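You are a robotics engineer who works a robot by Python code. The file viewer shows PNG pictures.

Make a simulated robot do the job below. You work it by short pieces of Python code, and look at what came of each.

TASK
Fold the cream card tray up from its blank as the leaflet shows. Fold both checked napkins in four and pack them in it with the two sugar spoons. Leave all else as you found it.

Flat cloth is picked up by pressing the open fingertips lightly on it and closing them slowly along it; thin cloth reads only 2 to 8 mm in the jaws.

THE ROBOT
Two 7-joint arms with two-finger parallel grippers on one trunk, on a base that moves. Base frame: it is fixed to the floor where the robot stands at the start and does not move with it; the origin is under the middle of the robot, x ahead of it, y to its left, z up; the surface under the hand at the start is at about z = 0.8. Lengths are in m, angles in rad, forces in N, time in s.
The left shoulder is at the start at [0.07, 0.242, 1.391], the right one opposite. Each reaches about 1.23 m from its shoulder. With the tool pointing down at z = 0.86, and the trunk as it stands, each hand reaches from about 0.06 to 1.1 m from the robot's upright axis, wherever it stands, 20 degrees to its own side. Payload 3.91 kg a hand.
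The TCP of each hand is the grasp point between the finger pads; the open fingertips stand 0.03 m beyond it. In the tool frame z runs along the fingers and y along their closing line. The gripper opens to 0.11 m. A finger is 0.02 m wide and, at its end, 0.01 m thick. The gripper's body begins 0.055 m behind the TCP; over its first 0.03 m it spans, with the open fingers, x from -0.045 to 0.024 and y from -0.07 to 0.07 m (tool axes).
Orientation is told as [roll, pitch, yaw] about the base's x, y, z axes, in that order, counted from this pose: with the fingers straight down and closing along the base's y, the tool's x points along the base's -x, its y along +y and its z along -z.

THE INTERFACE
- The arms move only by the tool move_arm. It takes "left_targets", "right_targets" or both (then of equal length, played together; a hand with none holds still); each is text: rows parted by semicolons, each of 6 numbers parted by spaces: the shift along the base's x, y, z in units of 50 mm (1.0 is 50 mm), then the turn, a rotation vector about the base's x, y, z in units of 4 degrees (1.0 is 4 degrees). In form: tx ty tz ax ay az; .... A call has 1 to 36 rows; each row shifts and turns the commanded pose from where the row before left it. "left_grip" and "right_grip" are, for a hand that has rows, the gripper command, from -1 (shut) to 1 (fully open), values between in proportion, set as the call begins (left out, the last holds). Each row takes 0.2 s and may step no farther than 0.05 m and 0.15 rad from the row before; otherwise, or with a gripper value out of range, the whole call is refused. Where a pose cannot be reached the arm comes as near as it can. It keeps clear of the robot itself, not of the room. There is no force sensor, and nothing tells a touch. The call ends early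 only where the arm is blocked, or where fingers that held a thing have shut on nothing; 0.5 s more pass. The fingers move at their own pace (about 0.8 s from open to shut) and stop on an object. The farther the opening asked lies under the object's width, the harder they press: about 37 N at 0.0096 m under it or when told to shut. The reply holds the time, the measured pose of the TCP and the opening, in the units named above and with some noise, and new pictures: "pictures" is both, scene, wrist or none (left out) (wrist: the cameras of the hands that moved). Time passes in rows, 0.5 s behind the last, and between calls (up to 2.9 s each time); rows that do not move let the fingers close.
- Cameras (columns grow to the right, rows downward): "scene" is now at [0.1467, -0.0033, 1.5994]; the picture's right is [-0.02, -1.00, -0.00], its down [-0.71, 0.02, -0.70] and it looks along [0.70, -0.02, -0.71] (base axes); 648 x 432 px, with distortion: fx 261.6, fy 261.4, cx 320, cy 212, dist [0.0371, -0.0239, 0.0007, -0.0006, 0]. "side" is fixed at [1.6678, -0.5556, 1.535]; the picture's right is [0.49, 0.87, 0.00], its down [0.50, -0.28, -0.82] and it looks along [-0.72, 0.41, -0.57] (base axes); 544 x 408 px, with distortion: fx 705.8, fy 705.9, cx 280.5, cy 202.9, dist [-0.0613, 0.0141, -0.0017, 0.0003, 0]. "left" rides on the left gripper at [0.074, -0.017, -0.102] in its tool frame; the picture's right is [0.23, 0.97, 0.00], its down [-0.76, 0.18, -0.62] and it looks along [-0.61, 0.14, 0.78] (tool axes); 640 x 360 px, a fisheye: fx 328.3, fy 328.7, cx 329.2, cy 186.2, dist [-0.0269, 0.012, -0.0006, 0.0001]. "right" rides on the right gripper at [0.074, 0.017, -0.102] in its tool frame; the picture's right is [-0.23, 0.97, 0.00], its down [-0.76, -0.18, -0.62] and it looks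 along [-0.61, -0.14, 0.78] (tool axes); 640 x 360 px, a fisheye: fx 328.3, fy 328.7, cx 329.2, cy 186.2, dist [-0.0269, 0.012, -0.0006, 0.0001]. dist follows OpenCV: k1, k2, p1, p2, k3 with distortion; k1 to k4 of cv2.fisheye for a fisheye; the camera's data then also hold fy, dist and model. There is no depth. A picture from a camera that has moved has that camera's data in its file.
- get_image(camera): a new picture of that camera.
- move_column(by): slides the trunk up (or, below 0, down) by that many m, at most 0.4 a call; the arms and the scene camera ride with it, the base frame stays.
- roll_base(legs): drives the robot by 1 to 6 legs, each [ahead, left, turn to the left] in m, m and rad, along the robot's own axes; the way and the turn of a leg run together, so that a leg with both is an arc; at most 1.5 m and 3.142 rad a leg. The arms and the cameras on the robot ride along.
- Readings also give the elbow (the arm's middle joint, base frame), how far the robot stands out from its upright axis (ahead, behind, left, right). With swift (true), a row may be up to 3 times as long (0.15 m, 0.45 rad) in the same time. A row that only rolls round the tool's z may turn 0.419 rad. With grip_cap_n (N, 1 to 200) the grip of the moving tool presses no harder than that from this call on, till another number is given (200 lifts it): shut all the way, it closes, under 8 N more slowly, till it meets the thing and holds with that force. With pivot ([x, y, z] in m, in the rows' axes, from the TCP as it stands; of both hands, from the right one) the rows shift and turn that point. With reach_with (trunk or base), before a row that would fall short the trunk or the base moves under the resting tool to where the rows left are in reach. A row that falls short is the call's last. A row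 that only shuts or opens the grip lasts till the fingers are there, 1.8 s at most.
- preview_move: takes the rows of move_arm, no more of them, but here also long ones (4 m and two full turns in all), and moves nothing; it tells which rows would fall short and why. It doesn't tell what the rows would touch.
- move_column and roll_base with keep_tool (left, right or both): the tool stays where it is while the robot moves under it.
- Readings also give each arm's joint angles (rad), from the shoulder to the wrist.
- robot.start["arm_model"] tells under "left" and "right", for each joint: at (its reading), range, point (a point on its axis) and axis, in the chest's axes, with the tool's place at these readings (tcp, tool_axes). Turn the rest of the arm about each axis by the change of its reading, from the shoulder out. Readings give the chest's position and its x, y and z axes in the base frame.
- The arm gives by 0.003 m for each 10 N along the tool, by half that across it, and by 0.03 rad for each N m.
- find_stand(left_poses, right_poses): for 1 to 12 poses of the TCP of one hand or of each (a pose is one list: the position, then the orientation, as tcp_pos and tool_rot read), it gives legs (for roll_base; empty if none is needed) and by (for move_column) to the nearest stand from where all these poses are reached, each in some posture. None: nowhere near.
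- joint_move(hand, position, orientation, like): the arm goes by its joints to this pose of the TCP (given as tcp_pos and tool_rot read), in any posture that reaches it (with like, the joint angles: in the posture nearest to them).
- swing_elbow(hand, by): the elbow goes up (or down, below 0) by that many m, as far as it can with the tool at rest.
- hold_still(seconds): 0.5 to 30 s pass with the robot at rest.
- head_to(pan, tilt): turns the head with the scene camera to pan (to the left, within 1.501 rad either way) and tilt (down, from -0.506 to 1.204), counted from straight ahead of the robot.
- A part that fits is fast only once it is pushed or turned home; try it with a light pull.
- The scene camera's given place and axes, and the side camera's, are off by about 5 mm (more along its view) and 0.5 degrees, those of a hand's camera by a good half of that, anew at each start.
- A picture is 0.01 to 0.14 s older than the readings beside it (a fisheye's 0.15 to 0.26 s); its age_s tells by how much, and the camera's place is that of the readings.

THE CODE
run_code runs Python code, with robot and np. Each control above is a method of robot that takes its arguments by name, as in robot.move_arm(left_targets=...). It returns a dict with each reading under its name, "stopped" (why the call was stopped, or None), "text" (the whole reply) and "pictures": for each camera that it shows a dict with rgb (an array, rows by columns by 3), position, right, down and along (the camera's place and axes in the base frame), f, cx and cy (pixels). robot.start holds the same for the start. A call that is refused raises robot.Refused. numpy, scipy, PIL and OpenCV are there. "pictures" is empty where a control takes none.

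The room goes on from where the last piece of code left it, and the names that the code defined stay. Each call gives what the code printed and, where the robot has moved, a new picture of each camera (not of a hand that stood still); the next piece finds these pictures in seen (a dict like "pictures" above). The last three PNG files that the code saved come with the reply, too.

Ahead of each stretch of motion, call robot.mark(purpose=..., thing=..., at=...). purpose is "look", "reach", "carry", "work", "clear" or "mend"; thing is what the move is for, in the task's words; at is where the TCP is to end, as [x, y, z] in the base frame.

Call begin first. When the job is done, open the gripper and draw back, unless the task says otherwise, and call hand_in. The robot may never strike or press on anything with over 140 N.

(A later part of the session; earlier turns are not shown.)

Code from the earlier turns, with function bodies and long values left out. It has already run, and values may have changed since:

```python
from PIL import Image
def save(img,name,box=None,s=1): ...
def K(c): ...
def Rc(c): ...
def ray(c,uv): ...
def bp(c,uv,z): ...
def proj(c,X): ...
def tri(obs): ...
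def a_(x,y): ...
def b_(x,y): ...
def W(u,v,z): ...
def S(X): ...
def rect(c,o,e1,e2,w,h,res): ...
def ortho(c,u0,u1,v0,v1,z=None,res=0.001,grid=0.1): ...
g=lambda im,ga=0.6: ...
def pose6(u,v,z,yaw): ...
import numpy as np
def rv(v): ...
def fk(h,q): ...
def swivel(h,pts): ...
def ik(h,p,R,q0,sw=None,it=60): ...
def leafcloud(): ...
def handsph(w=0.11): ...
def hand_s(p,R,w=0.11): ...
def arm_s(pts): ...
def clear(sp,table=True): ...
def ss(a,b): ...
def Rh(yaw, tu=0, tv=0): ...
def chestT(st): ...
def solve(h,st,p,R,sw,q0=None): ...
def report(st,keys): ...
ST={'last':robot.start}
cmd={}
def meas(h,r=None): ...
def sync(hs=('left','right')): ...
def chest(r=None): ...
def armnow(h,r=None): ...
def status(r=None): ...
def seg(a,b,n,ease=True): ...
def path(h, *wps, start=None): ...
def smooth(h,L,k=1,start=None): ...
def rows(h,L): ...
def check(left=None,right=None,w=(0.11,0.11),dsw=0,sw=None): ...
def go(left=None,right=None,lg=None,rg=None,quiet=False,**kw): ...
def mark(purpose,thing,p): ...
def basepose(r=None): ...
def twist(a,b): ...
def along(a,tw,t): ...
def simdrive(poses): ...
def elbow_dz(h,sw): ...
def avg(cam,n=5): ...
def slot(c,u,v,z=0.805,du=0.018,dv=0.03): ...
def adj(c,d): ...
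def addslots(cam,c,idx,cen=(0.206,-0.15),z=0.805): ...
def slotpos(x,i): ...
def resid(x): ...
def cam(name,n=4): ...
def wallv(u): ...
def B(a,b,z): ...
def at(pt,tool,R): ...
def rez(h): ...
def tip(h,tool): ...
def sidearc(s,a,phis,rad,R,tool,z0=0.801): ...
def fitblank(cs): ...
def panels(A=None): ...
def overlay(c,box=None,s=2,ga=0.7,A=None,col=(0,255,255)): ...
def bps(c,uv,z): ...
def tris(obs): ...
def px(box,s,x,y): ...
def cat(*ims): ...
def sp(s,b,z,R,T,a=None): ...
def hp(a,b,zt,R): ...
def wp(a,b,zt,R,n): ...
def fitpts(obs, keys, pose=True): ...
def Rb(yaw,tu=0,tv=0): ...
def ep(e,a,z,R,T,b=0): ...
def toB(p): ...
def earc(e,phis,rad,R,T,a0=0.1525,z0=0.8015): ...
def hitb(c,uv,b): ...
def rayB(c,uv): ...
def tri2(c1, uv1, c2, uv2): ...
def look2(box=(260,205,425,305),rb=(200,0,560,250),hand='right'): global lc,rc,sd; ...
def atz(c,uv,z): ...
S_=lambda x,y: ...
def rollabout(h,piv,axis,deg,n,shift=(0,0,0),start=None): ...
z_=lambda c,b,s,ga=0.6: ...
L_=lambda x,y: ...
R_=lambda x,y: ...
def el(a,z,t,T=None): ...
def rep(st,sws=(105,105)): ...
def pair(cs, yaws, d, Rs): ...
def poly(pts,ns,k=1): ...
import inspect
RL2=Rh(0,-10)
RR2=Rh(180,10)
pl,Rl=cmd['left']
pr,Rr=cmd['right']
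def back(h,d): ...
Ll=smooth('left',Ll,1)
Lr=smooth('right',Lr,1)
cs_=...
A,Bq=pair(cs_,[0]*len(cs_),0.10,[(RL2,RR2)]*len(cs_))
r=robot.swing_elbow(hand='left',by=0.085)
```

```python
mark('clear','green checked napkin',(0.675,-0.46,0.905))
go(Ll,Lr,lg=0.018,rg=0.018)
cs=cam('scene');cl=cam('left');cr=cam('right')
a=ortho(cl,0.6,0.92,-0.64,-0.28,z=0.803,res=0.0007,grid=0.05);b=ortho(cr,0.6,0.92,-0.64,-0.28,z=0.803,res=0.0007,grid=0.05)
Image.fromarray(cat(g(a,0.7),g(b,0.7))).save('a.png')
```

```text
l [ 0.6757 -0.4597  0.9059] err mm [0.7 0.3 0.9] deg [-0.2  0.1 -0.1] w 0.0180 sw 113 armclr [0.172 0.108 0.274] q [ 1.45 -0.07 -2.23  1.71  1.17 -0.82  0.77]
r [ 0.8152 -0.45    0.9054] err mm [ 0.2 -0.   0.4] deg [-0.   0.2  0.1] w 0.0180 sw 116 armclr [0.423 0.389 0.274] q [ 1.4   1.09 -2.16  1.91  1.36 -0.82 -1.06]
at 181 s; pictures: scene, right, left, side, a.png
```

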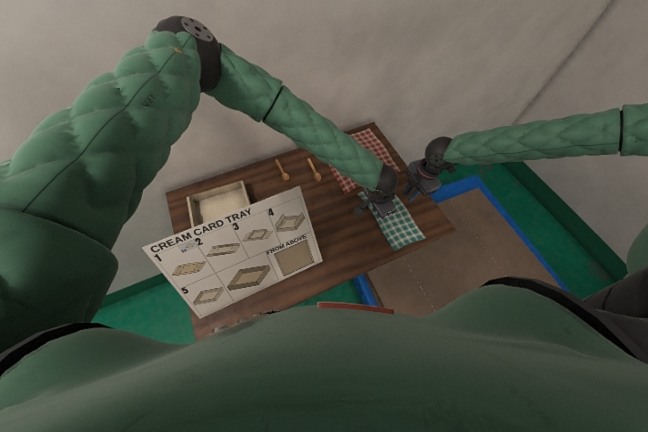

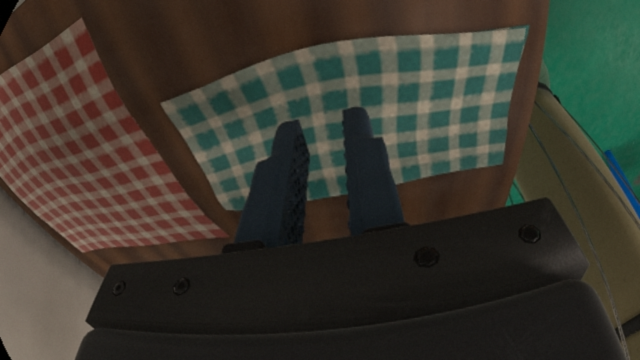

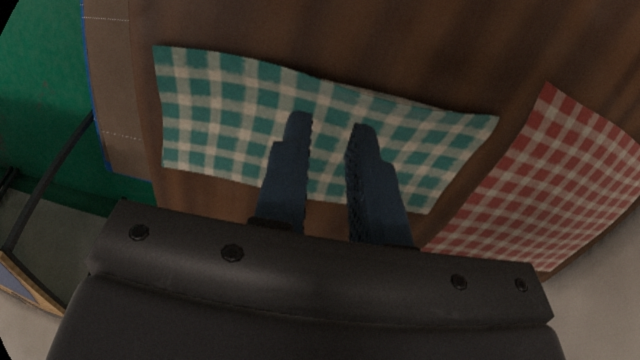

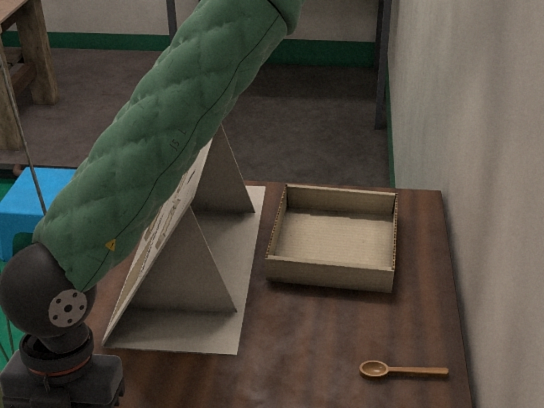

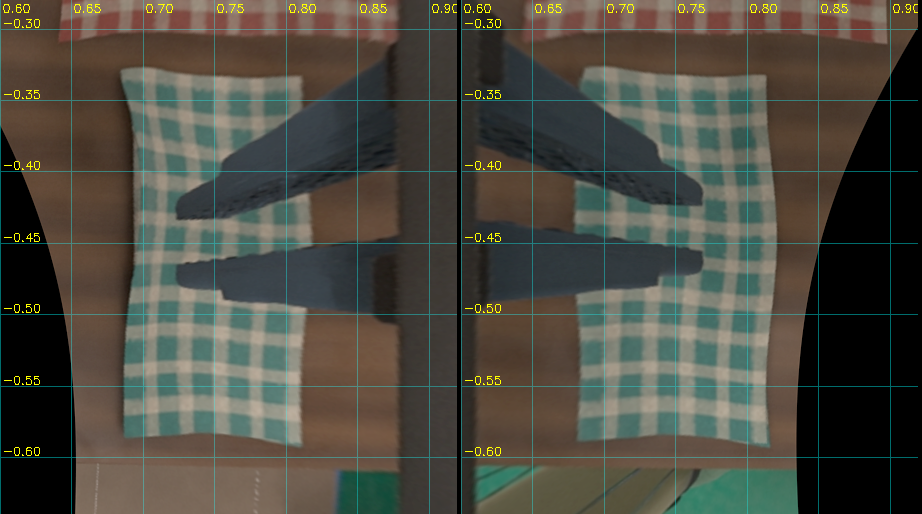

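```python
cl=cam('left',8);cr=cam('right',8)
Image.fromarray(z_(cr,(150,10,550,230),2.6,0.7)).save('a.png')
Image.fromarray(z_(cl,(130,30,530,230),2.6,0.7)).save('b.png')
```

```text
at 181 s; pictures: a.png, b.png
```

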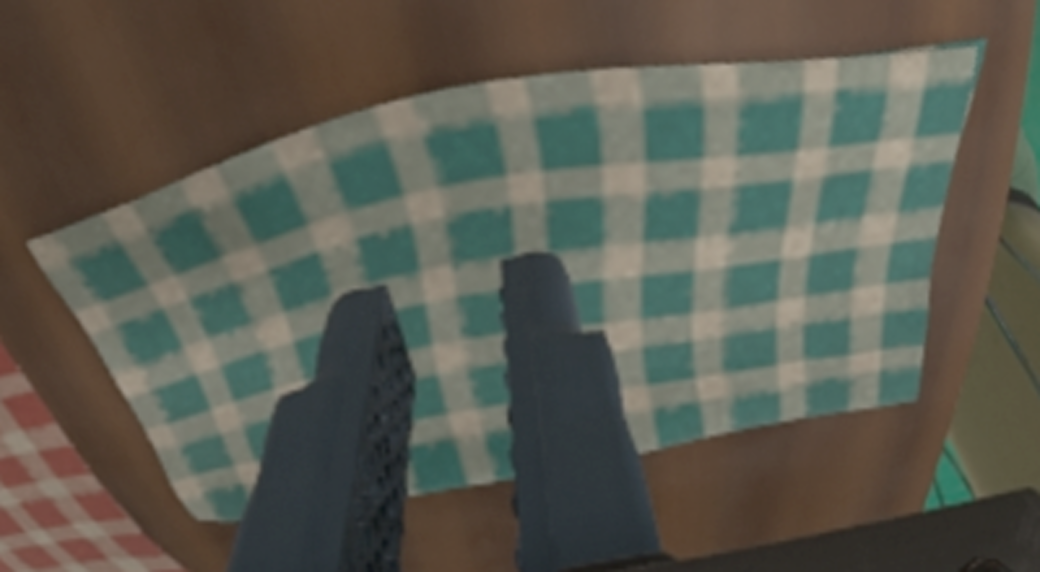

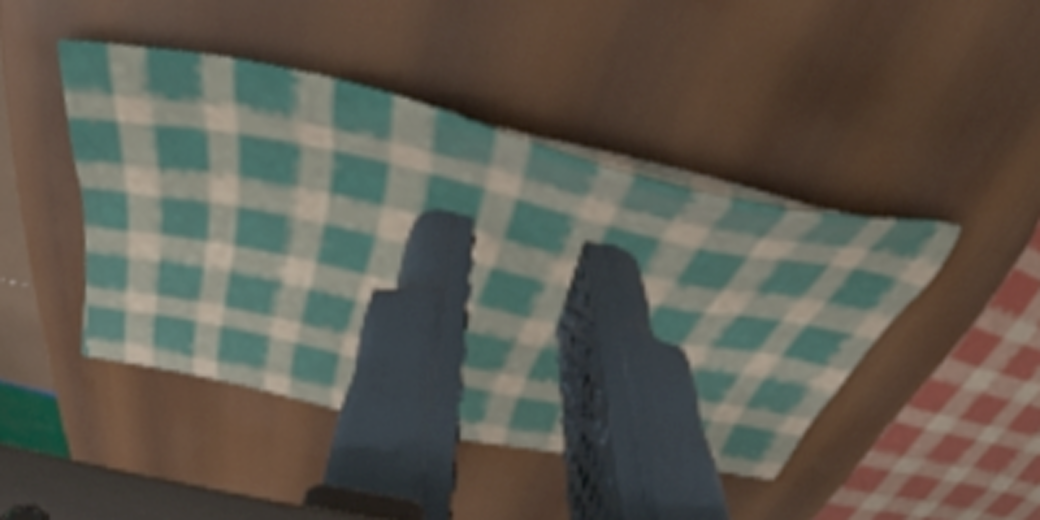

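```python
T=[0,0,0.03]
vl=-0.459;tl=np.array([0.709,vl,0.8015]);tr_=np.array([0.797,vl,0.8020])
Ll=path('left',(at(tl+[0,0,0.015],T,RL2),RL2,4),(at(tl,T,RL2),RL2,3))
Lr=path('right',(at(tr_+[0,0,0.015],T,RR2),RR2,4),(at(tr_,T,RR2),RR2,3))
check(Ll,Lr,w=(0.045,0.045))
mark('reach','green checked napkin',Ll[-1][0])
go(Ll,Lr,lg=0.045,rg=0.045)
print(tip('left',T),tip('right',T))
```

```text
l arm w/l/t [0.178 0.07  0.196] hand [0.379 0.124 0.   ] ikerr 0.0000 jmargin 0.26 (j2)
r arm w/l/t [0.418 0.369 0.197] hand [0.369 0.32  0.001] ikerr 0.0000 jmargin 0.43 (j3)
hand-hand 0.025
l [ 0.7047 -0.4595  0.8332] err mm [ 0.9 -0.5  2.2] deg [-0.1  0.1 -0.1] w 0.0452 sw 103 armclr [0.198 0.05  0.2  ] q [ 1.26 -0.08 -2.17  1.52  1.1  -0.87  0.64]
r [ 0.8025 -0.4588  0.8336] err mm [0.3 0.2 2.1] deg [0.4 0.1 0.1] w 0.0450 sw 119 armclr [0.43  0.368 0.206] q [ 1.28  1.02 -2.16  1.83  1.29 -0.72 -1.01]
[ 0.7099 -0.4596  0.8036] [ 0.7972 -0.4586  0.8041]
at 182 s; pictures: scene, right, left, side
```

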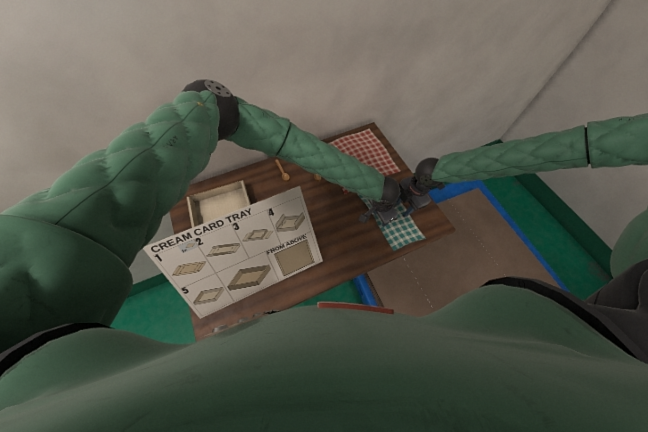

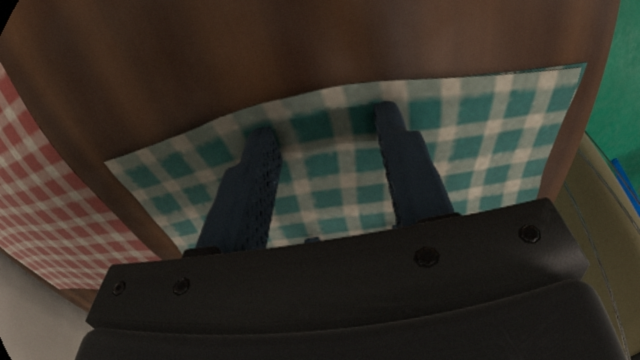

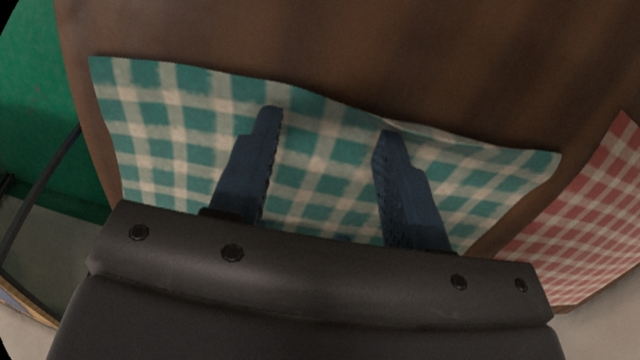

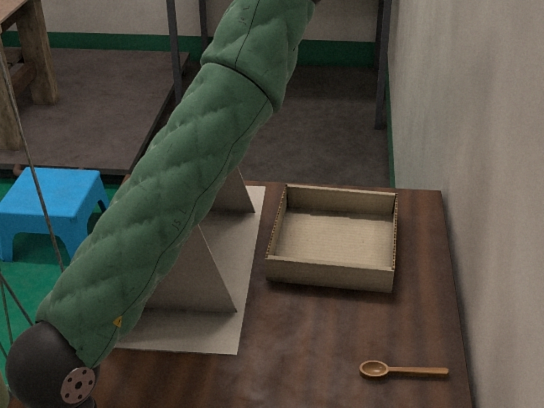

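```python
mark('work','green checked napkin',cmd['left'][0])
go([cmd['left']]*7,[cmd['right']]*7,lg=0,rg=0,grip_cap_n=7)
cl=cam('left',4);cr=cam('right',4)
Image.fromarray(np.vstack([z_(cl,(100,20,600,260),2,0.7),z_(cr,(100,20,600,260),2,0.7)])).save('a.png')
```

```text
l [ 0.7043 -0.4595  0.8328] err mm [ 0.6 -0.5  1.8] deg [-0.3 -0.  -0. ] w 0.0110 sw 103 armclr [0.198 0.048 0.199] q [ 1.26 -0.08 -2.17  1.52  1.1  -0.87  0.64]
r [ 0.8027 -0.4589  0.8334] err mm [0.5 0.1 1.9] deg [-0.   0.1  0.2] w 0.0022 sw 119 armclr [0.429 0.369 0.206] q [ 1.28  1.02 -2.16  1.82  1.3  -0.72 -1.02]
at 187 s; pictures: scene, right, left, side, a.png
```

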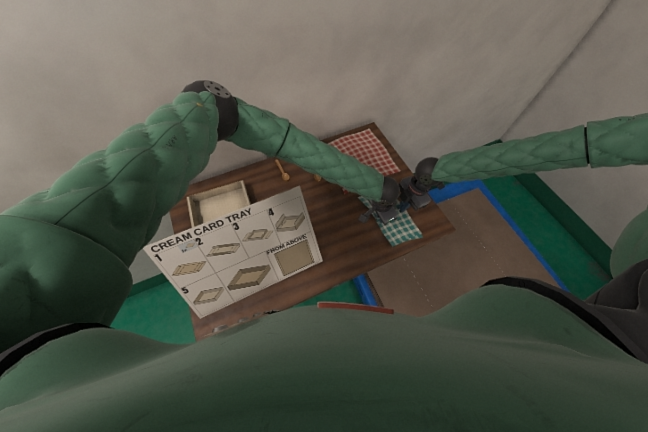

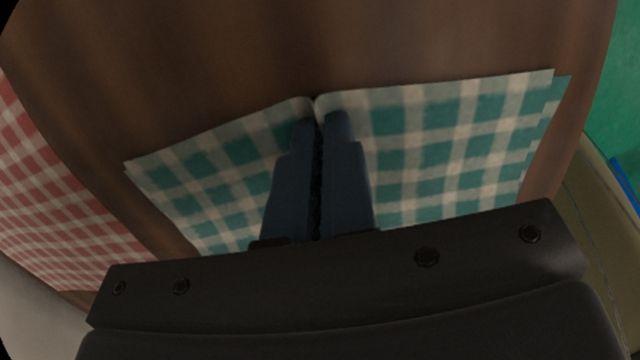

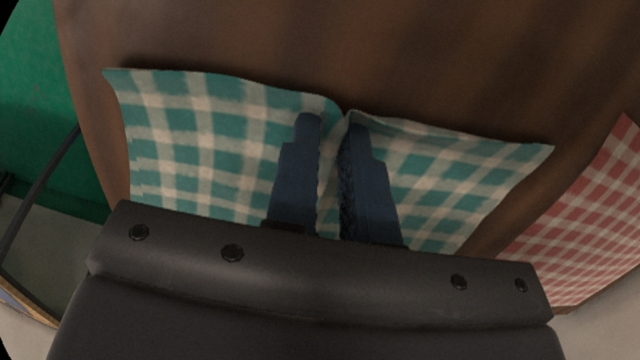

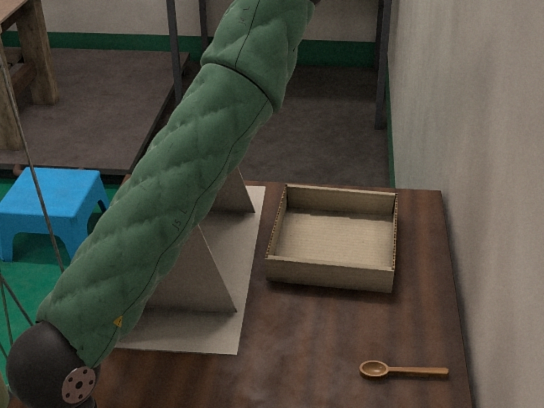

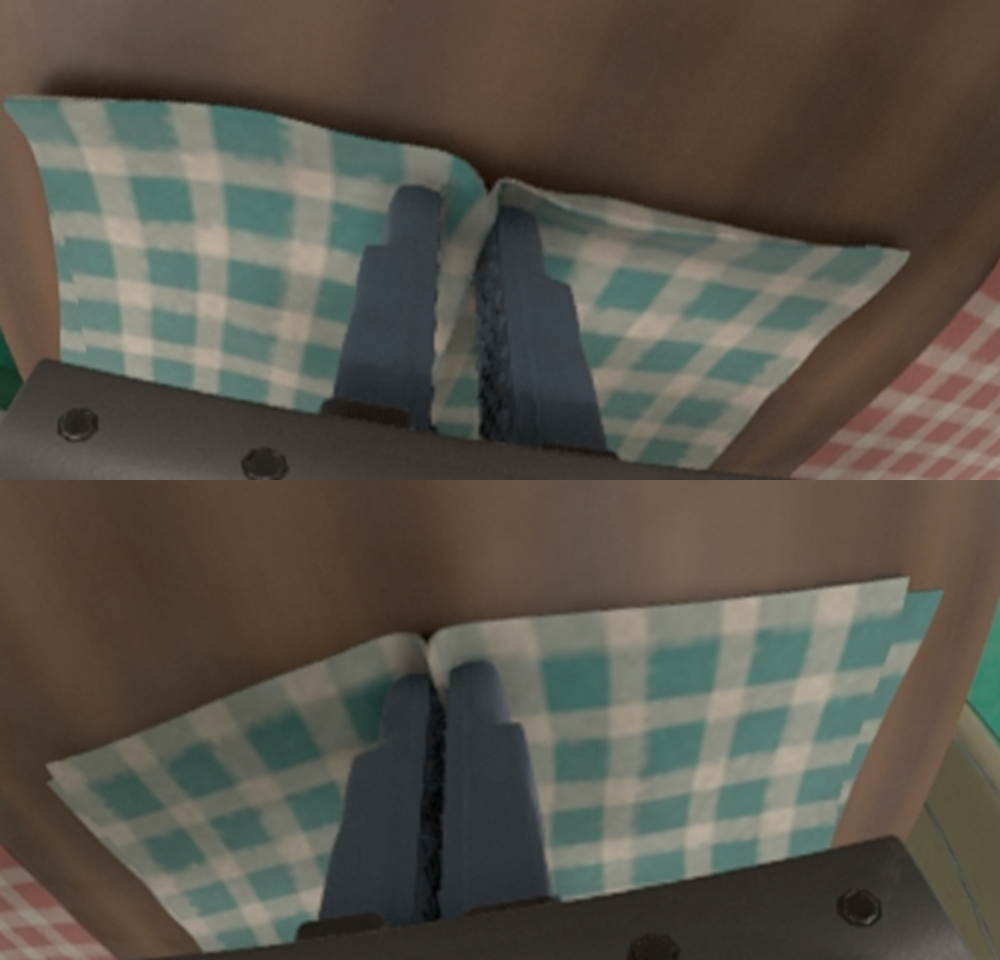

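```python
cl=cam('left',8);cr=cam('right',8)
a=ortho(cl,0.64,0.86,-0.62,-0.30,z=0.802,res=0.0004,grid=0.02);b=ortho(cr,0.64,0.86,-0.62,-0.30,z=0.802,res=0.0004,grid=0.02)
Image.fromarray(cat(g(a,0.7),g(b,0.7))).save('a.png')
Image.fromarray(z_(cr,(250,70,390,170),7,0.6)).save('b.png')
status()
```

```text
l [ 0.7043 -0.4595  0.8328] err mm [ 0.6 -0.5  1.8] deg [-0.3 -0.  -0. ] w 0.0110 sw 103 armclr [0.198 0.048 0.199] q [ 1.26 -0.08 -2.17  1.52  1.1  -0.87  0.64]
r [ 0.8027 -0.4589  0.8334] err mm [0.5 0.1 1.9] deg [-0.   0.1  0.2] w 0.0022 sw 119 armclr [0.429 0.369 0.206] q [ 1.28  1.02 -2.16  1.82  1.3  -0.72 -1.02]
at 187 s; pictures: a.png, b.png
```

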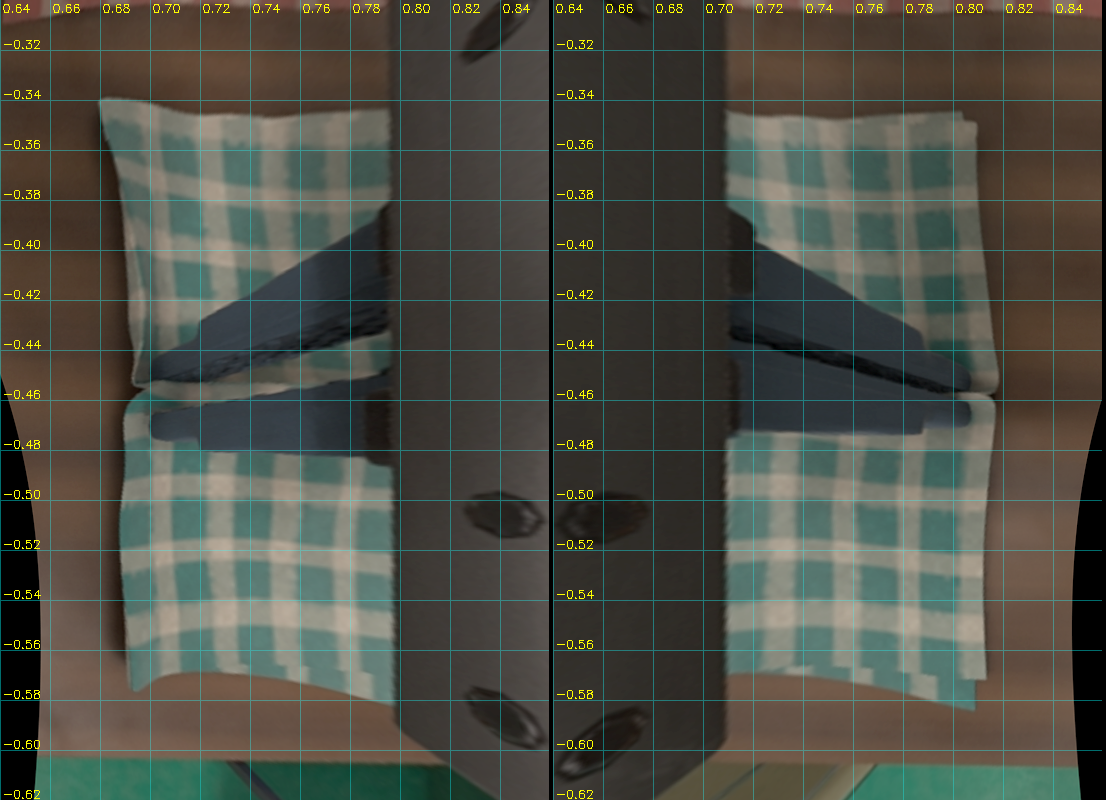

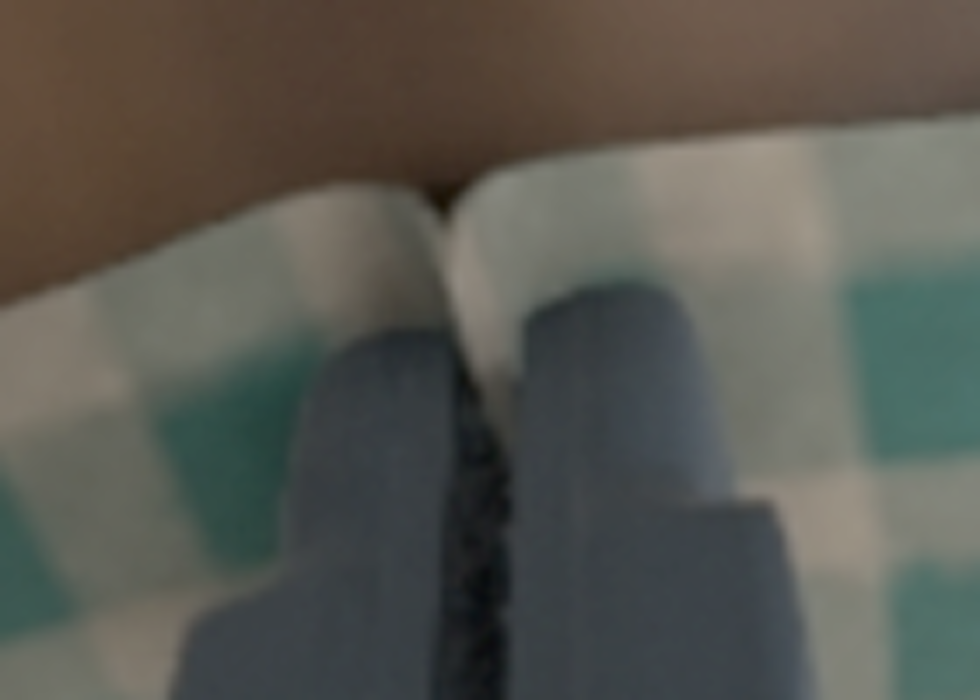

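```python
pl=cmd['left'][0];pr=cmd['right'][0]
dz=[0,0,0.001,0.003,0.010,0.022,0.036,0.05]
Ll=[(pl+[0,0,d],RL2) for d in dz];Lr=[(pr+[0,0,d],RR2) for d in dz]
mark('work','green checked napkin',Ll[-1][0])
go(Ll,Lr,lg=0,rg=0,grip_cap_n=20)
cl=cam('left',4);cr=cam('right',4)
Image.fromarray(np.vstack([z_(cl,(100,0,600,240),2,0.7),z_(cr,(100,0,600,240),2,0.7)])).save('a.png')
```

```text
l [ 0.7043 -0.4589  0.882 ] err mm [0.5 0.1 1. ] deg [-0.4  0.2  0.1] w 0.0096 sw 103 armclr [0.183 0.083 0.248] q [ 1.32 -0.06 -2.13  1.61  1.14 -0.91  0.65]
r [ 0.8023 -0.4596  0.8822] err mm [ 0.1 -0.6  0.7] deg [0.4 0.1 0.1] w 0.0020 sw 116 armclr [0.433 0.376 0.253] q [ 1.35  1.08 -2.16  1.91  1.31 -0.78 -1.01]
at 189 s; pictures: scene, right, left, side, a.png
```

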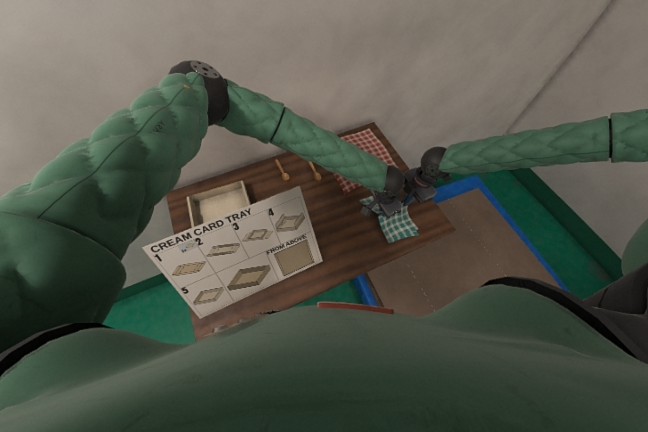

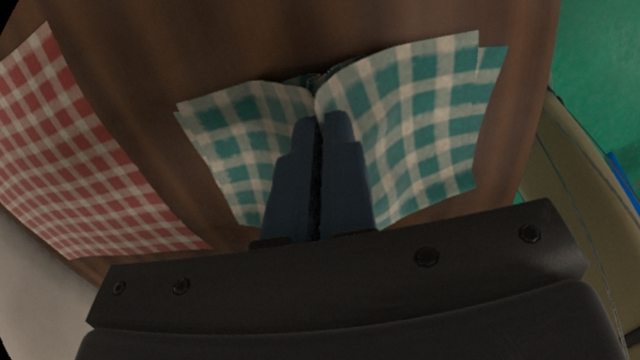

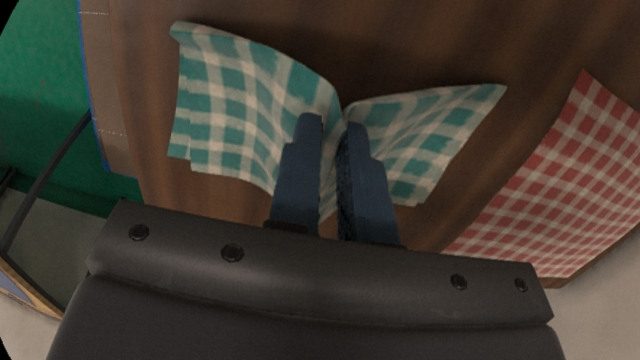

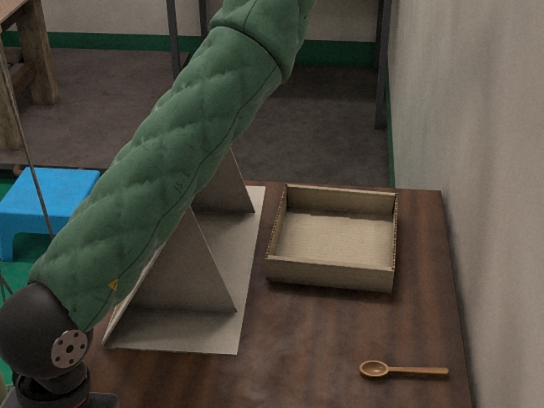

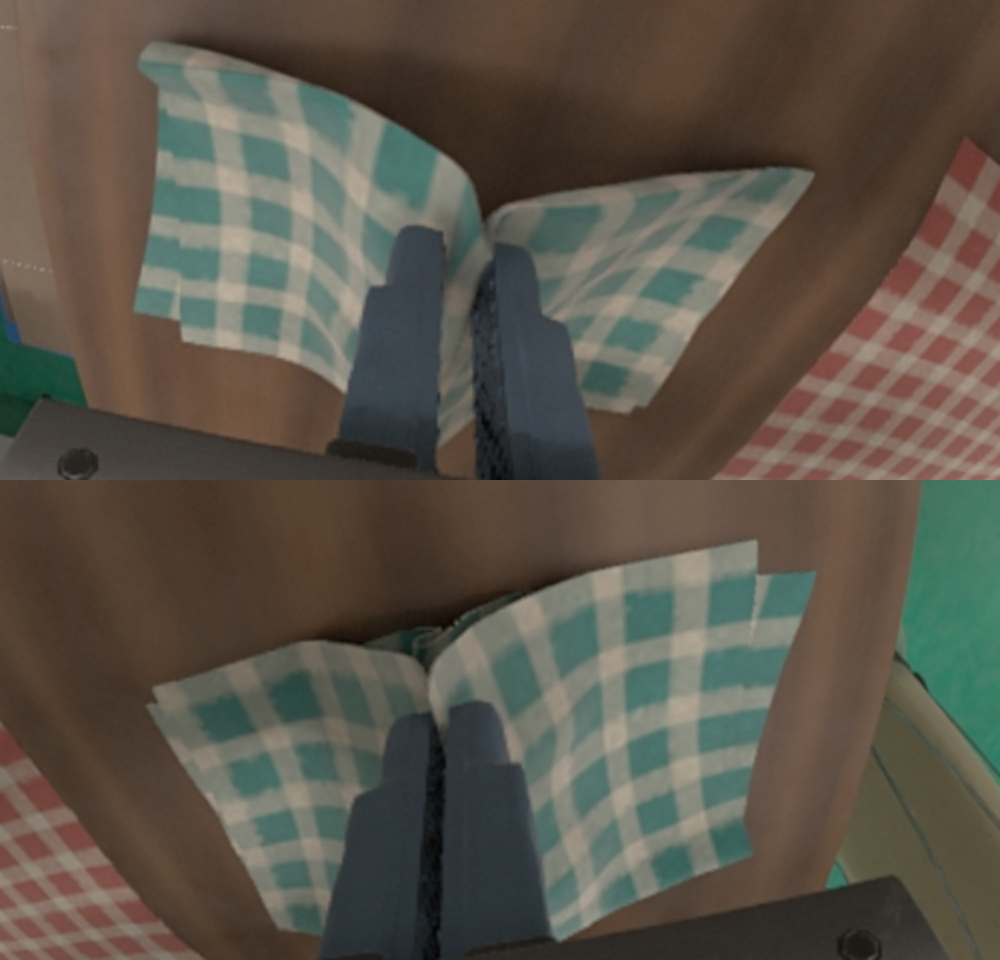

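```python
cl=cam('left',8);cr=cam('right',8);cs=cam('scene',8)
a=ortho(cl,0.64,0.86,-0.62,-0.30,z=0.802,res=0.0005,grid=0.02);b=ortho(cr,0.64,0.86,-0.62,-0.30,z=0.802,res=0.0005,grid=0.02)
Image.fromarray(cat(g(a,0.7),g(b,0.7))).save('a.png')
Image.fromarray(z_(cr,(250,40,390,140),7,0.5)).save('b.png')
Image.fromarray(z_(cs,(340,150,460,260),7,0.7)).save('c.png')
```

```text
at 189 s; pictures: a.png, b.png, c.png
```

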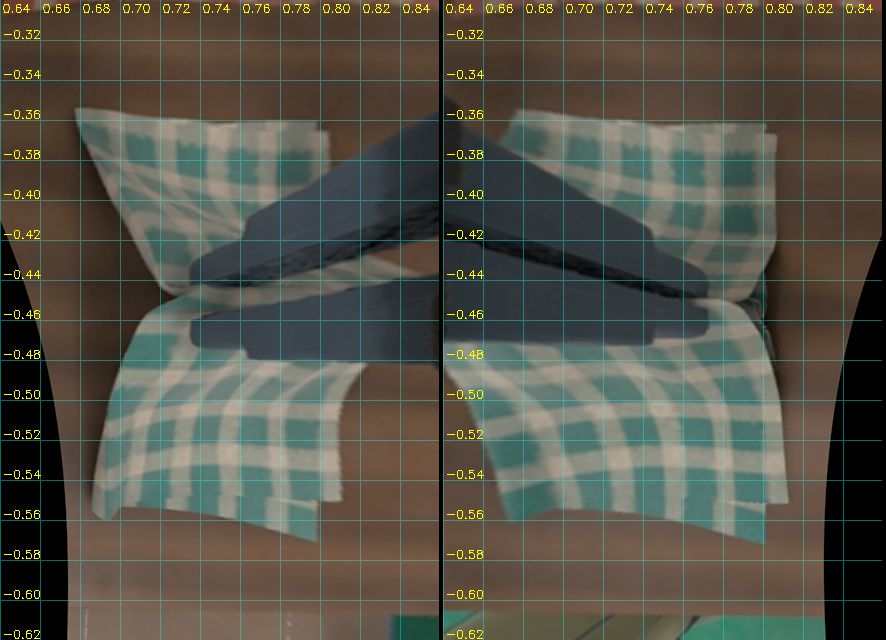

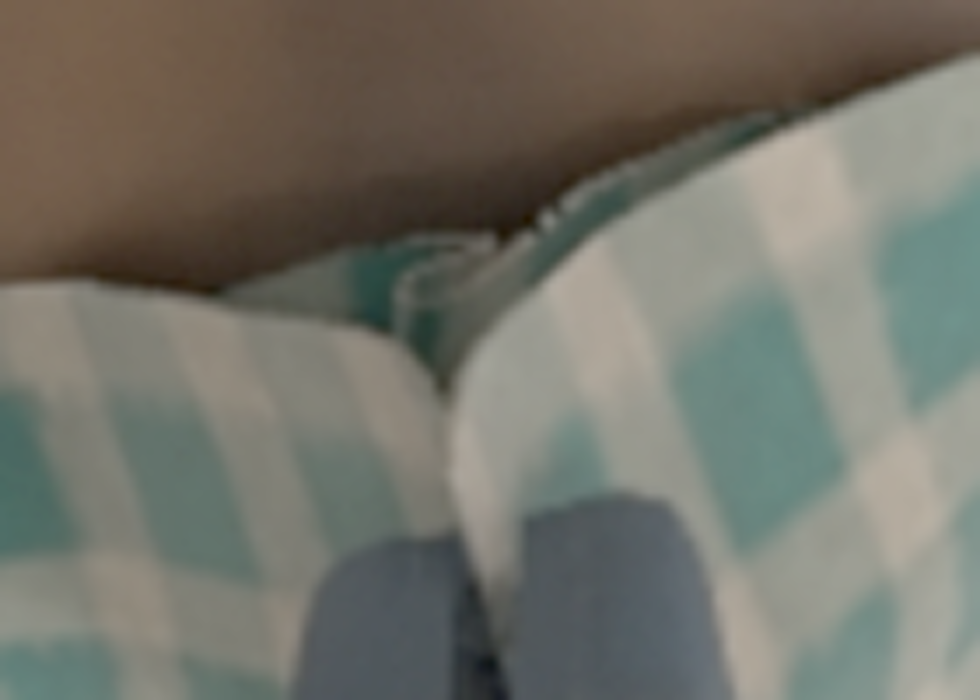

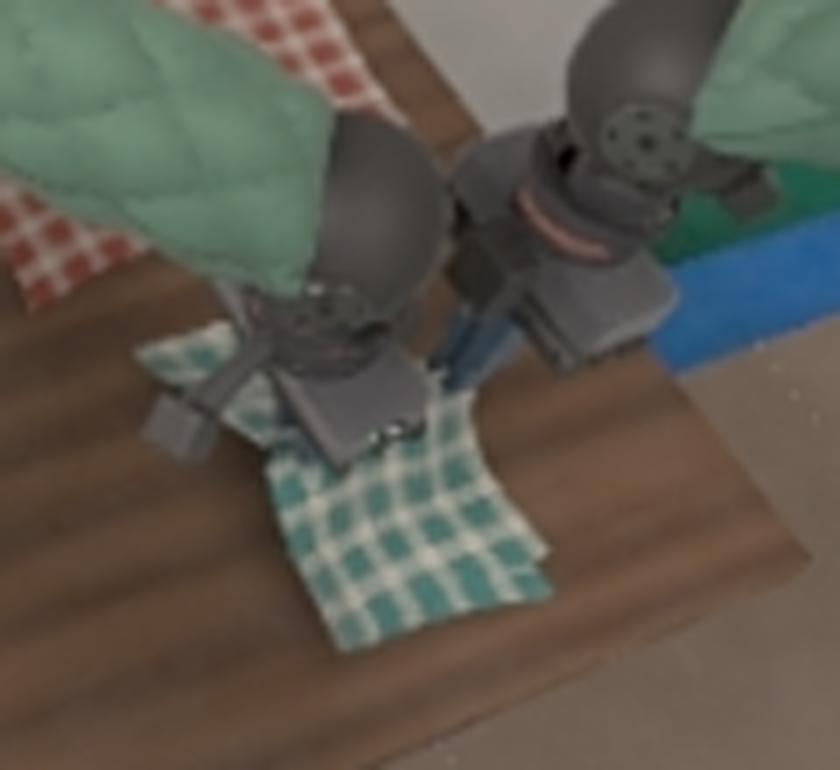

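```python
pr=cmd['right'][0]
dz=[0,0,-0.004,-0.010,-0.018]
Lr=[(pr+[0.0,0,d],RR2) for d in dz]
mark('mend','green checked napkin',Lr[-1][0]-[0,0,0.03])
go(None,Lr,rg=0.04)
cl=cam('left',6);cr=cam('right',6);cs=cam('scene',6)
a=ortho(cl,0.64,0.86,-0.62,-0.30,z=0.802,res=0.0005,grid=0.02);b=ortho(cr,0.64,0.86,-0.62,-0.30,z=0.802,res=0.0005,grid=0.02)
Image.fromarray(cat(g(a,0.7),g(b,0.7))).save('a.png')
Image.fromarray(z_(cr,(220,40,440,200),4.5,0.55)).save('b.png')
```

```text
l [ 0.7044 -0.4587  0.8816] err mm [0.6 0.3 0.6] deg [-0.5  0.2  0. ] w 0.0096 sw 103 armclr [0.183 0.082 0.246] q [ 1.32 -0.06 -2.13  1.61  1.14 -0.91  0.65]
r [ 0.8027 -0.4584  0.8635] err mm [ 0.5  0.6 -0. ] deg [0.3 0.2 0.2] w 0.0400 sw 117 armclr [0.431 0.374 0.234] q [ 1.32  1.06 -2.16  1.88  1.3  -0.76 -1.01]
at 191 s; pictures: scene, right, side, a.png, b.png
```

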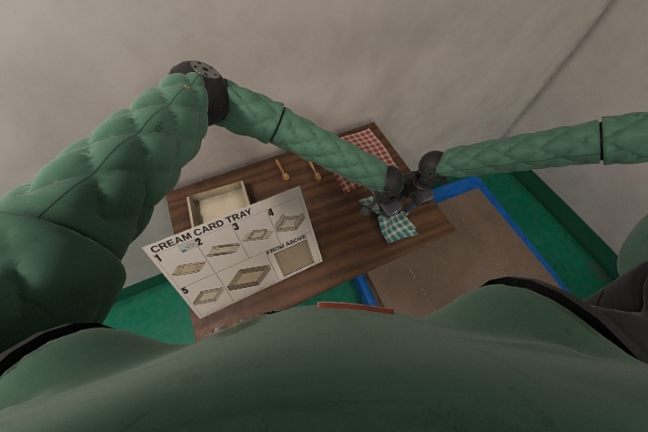

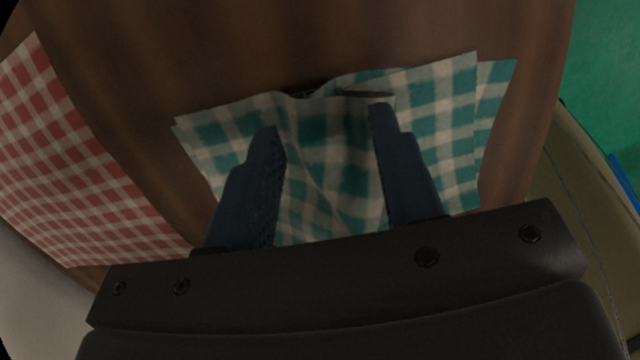

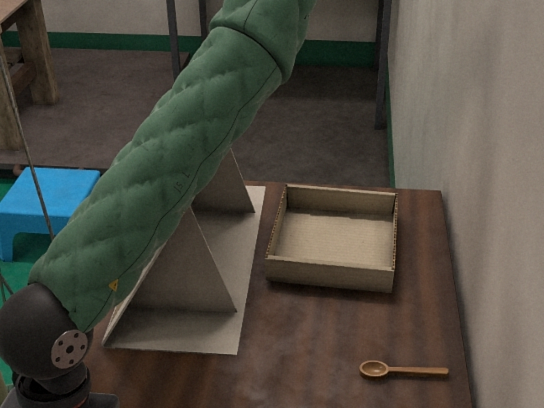

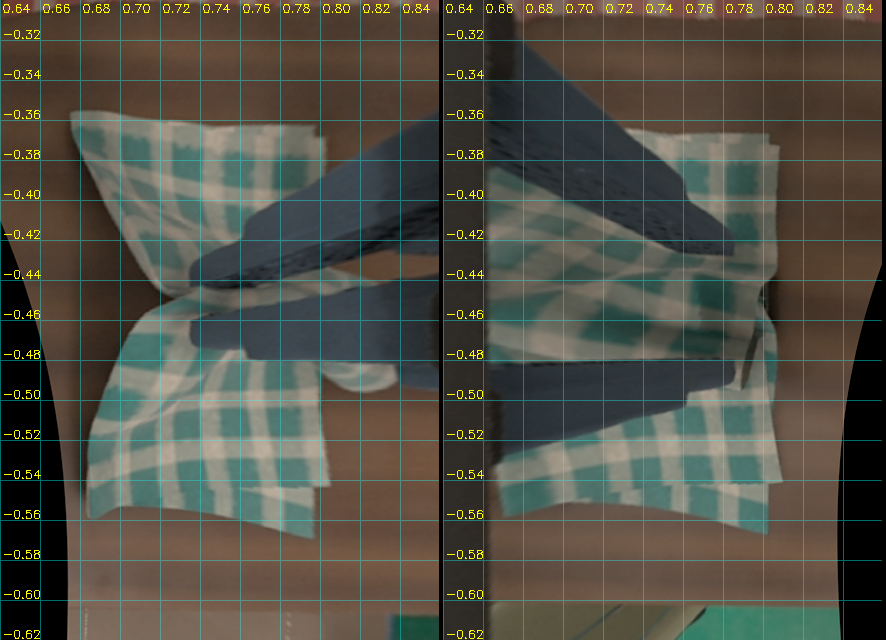

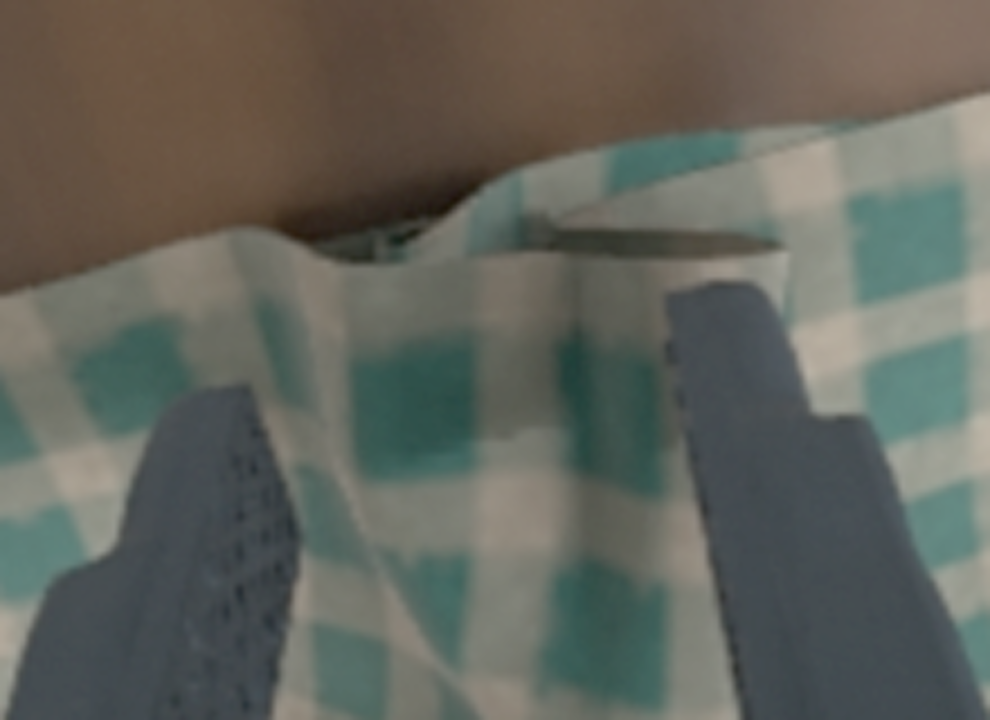

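```python
P=lambda *a:at(np.array(a,float),T,RR2)
Lr=path('right',(P(0.797,-0.475,0.848),RR2,2),(P(0.789,-0.522,0.832),RR2,3),(P(0.787,-0.524,0.810),RR2,2),(P(0.787,-0.524,0.8032),RR2,2),(P(0.787,-0.524,0.8032),RR2,1),(P(0.785,-0.553,0.8032),RR2,6),(P(0.785,-0.553,0.8032),RR2,1),(P(0.785,-0.553,0.815),RR2,1),(P(0.79,-0.535,0.85),RR2,2))
check([cmd['left']]*len(Lr),Lr,w=(0.01,0.03))
```

```text
l arm w/l/t [0.184 0.079 0.241] hand [0.379 0.143 0.05 ] ikerr 0.0000 jmargin 0.35 (j2)
r arm w/l/t [0.431 0.376 0.198] hand [0.384 0.316 0.002] ikerr 0.0001 jmargin 0.40 (j3)
hand-hand 0.027
at 191 s; pictures: none, as the robot has not moved
```

```python
Lr=path('right',(P(0.797,-0.475,0.848),RR2,2),(P(0.789,-0.520,0.832),RR2,3),(P(0.787,-0.522,0.810),RR2,2),(P(0.787,-0.522,0.8032),RR2,2),(P(0.787,-0.522,0.8032),RR2,1),(P(0.785,-0.551,0.8032),RR2,6),(P(0.785,-0.551,0.8032),RR2,1),(P(0.785,-0.551,0.815),RR2,1),(P(0.792,-0.50,0.852),RR2,3),(P(0.795,-0.468,0.856),RR2,2))
mark('mend','green checked napkin',P(0.785,-0.551,0.8032))
go(None,Lr,rg=0.012)
cl=cam('left',6);cr=cam('right',6);cs=cam('scene',6)
a=ortho(cl,0.64,0.86,-0.62,-0.30,z=0.802,res=0.0005,grid=0.02);b=ortho(cr,0.64,0.86,-0.62,-0.30,z=0.802,res=0.0005,grid=0.02)
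Image.fromarray(cat(g(a,0.7),g(b,0.7))).save('a.png')
Image.fromarray(z_(cr,(160,20,520,240),2.8,0.55)).save('b.png')
```

```text
l [ 0.7043 -0.4591  0.8818] err mm [ 0.5 -0.1  0.8] deg [-0.5  0.2  0. ] w 0.0096 sw 103 armclr [0.184 0.083 0.247] q [ 1.32 -0.06 -2.13  1.61  1.14 -0.91  0.66]
r [ 0.8007 -0.4677  0.8861] err mm [0.5 0.3 0.6] deg [0.3 0.2 0.2] w 0.0120 sw 115 armclr [0.441 0.378 0.256] q [ 1.31  1.1  -2.1   1.93  1.29 -0.81 -1.02]
at 196 s; pictures: scene, right, side, a.png, b.png
```

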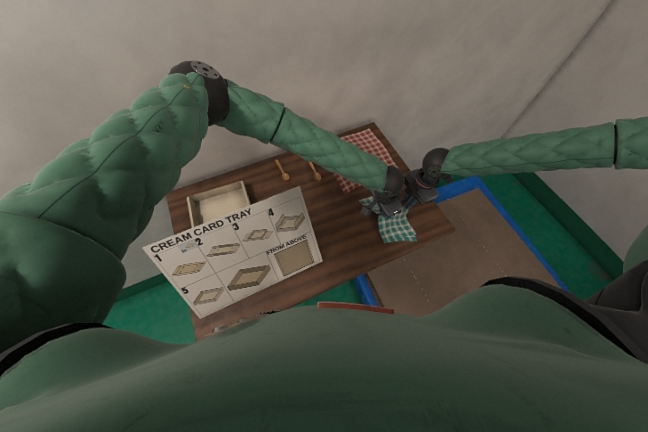

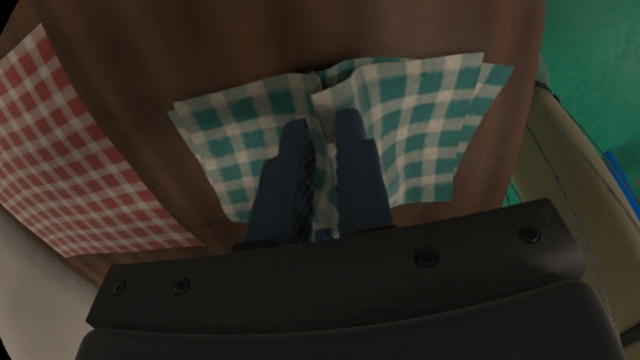

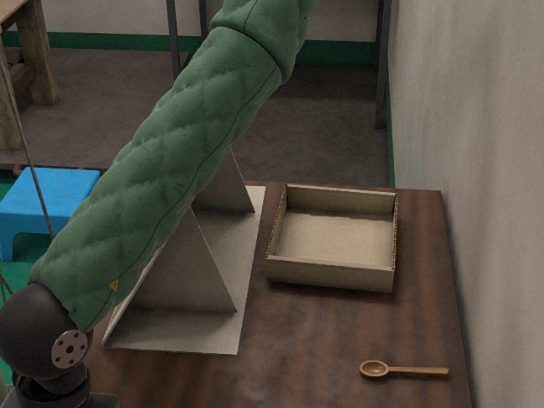

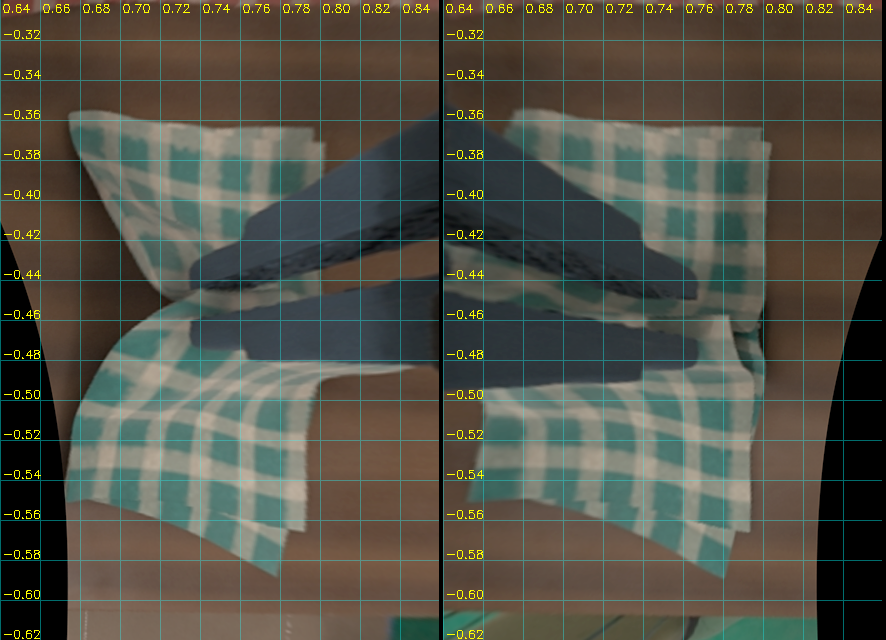

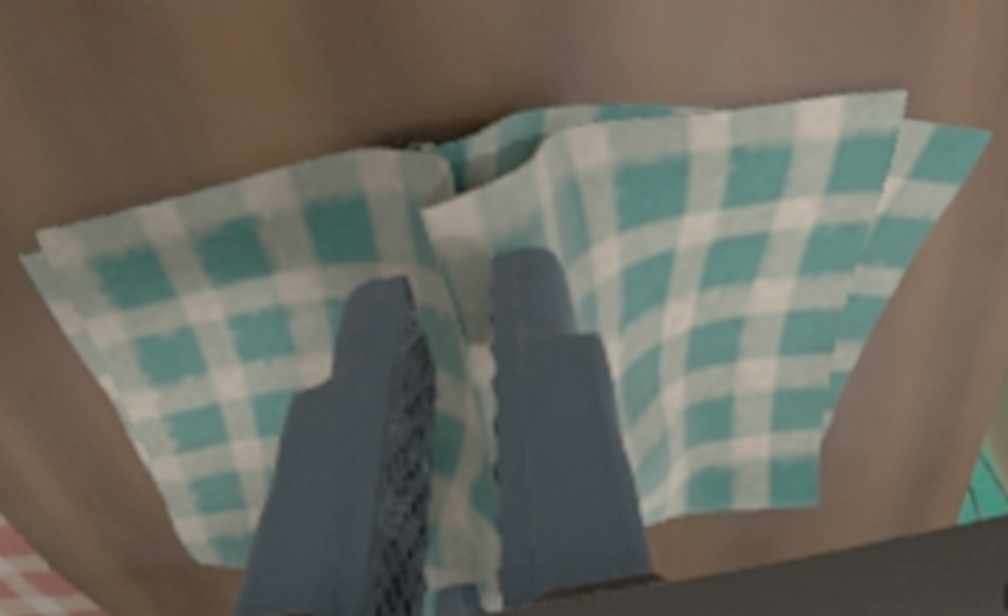

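```python
RR3=Rh(180,25)
P3=lambda *a:at(np.array(a,float),T,RR3)
Lr=path('right',(P3(0.785,-0.468,0.835),RR3,4),(P3(0.775,-0.468,0.8085),RR3,4))
check([cmd['left']]*len(Lr),Lr,w=(0.01,0.04))
for lean,sep in((13,0.078),(15,0.078)):
    A,Bq=pair([(0.75,-0.46,0.9)],[0],sep,[(Rh(0,-lean),Rh(180,lean))]);check(A,Bq,w=(0.01,0.01))
```

```text
l arm w/l/t [0.185 0.079 0.241] hand [0.379 0.143 0.05 ] ikerr 0.0000 jmargin 0.35 (j2)
r arm w/l/t [0.433 0.386 0.186] hand [0.385 0.323 0.007] ikerr 0.0001 jmargin 0.50 (j3)
hand-hand 0.028
l arm w/l/t [0.17  0.107 0.286] hand [0.38  0.146 0.099] ikerr 0.0000 jmargin 0.38 (j2)
r arm w/l/t [0.426 0.386 0.291] hand [0.377 0.322 0.099] ikerr 0.0000 jmargin 0.42 (j3)
hand-hand 0.027
l arm w/l/t [0.168 0.103 0.284] hand [0.38  0.141 0.099] ikerr 0.0000 jmargin 0.39 (j2)
r arm w/l/t [0.426 0.392 0.289] hand [0.377 0.326 0.099] ikerr 0.0000 jmargin 0.42 (j3)
hand-hand 0.034
at 196 s; pictures: none, as the robot has not moved
```

```python
mark('mend','green checked napkin',Lr[-1][0])
go(None,Lr,rg=0.04)
cr=cam('right',4);a=z_(cr,(160,20,520,240),2.6,0.55)
go(None,[cmd['right']]*5,rg=0,grip_cap_n=15)
cr=cam('right',6)
Image.fromarray(np.vstack([a,z_(cr,(160,20,520,240),2.6,0.55)])).save('b.png')
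```

```text
l [ 0.7044 -0.4587  0.8816] err mm [0.6 0.3 0.6] deg [-0.5  0.2  0. ] w 0.0096 sw 103 armclr [0.183 0.083 0.247] q [ 1.32 -0.06 -2.13  1.61  1.14 -0.91  0.65]
r [ 0.7882 -0.4675  0.8357] err mm [0.5 0.5 0. ] deg [0.2 0.3 0.1] w 0.0400 sw 117 armclr [0.439 0.4   0.192] q [ 1.18  1.07 -2.05  1.78  1.71 -0.67 -1.42]
l [ 0.7043 -0.4589  0.8817] err mm [0.5 0.1 0.7] deg [-0.5  0.2  0. ] w 0.0096 sw 103 armclr [0.184 0.083 0.247] q [ 1.32 -0.06 -2.13  1.6   1.14 -0.91  0.65]
r [ 0.7879 -0.467   0.8358] err mm [0.3 1.  0.1] deg [-0.   0.3  0.2] w 0.0032 sw 117 armclr [0.439 0.4   0.192] q [ 1.18  1.07 -2.04  1.78  1.71 -0.68 -1.43]
at 201 s; pictures: scene, right, side, b.png
```

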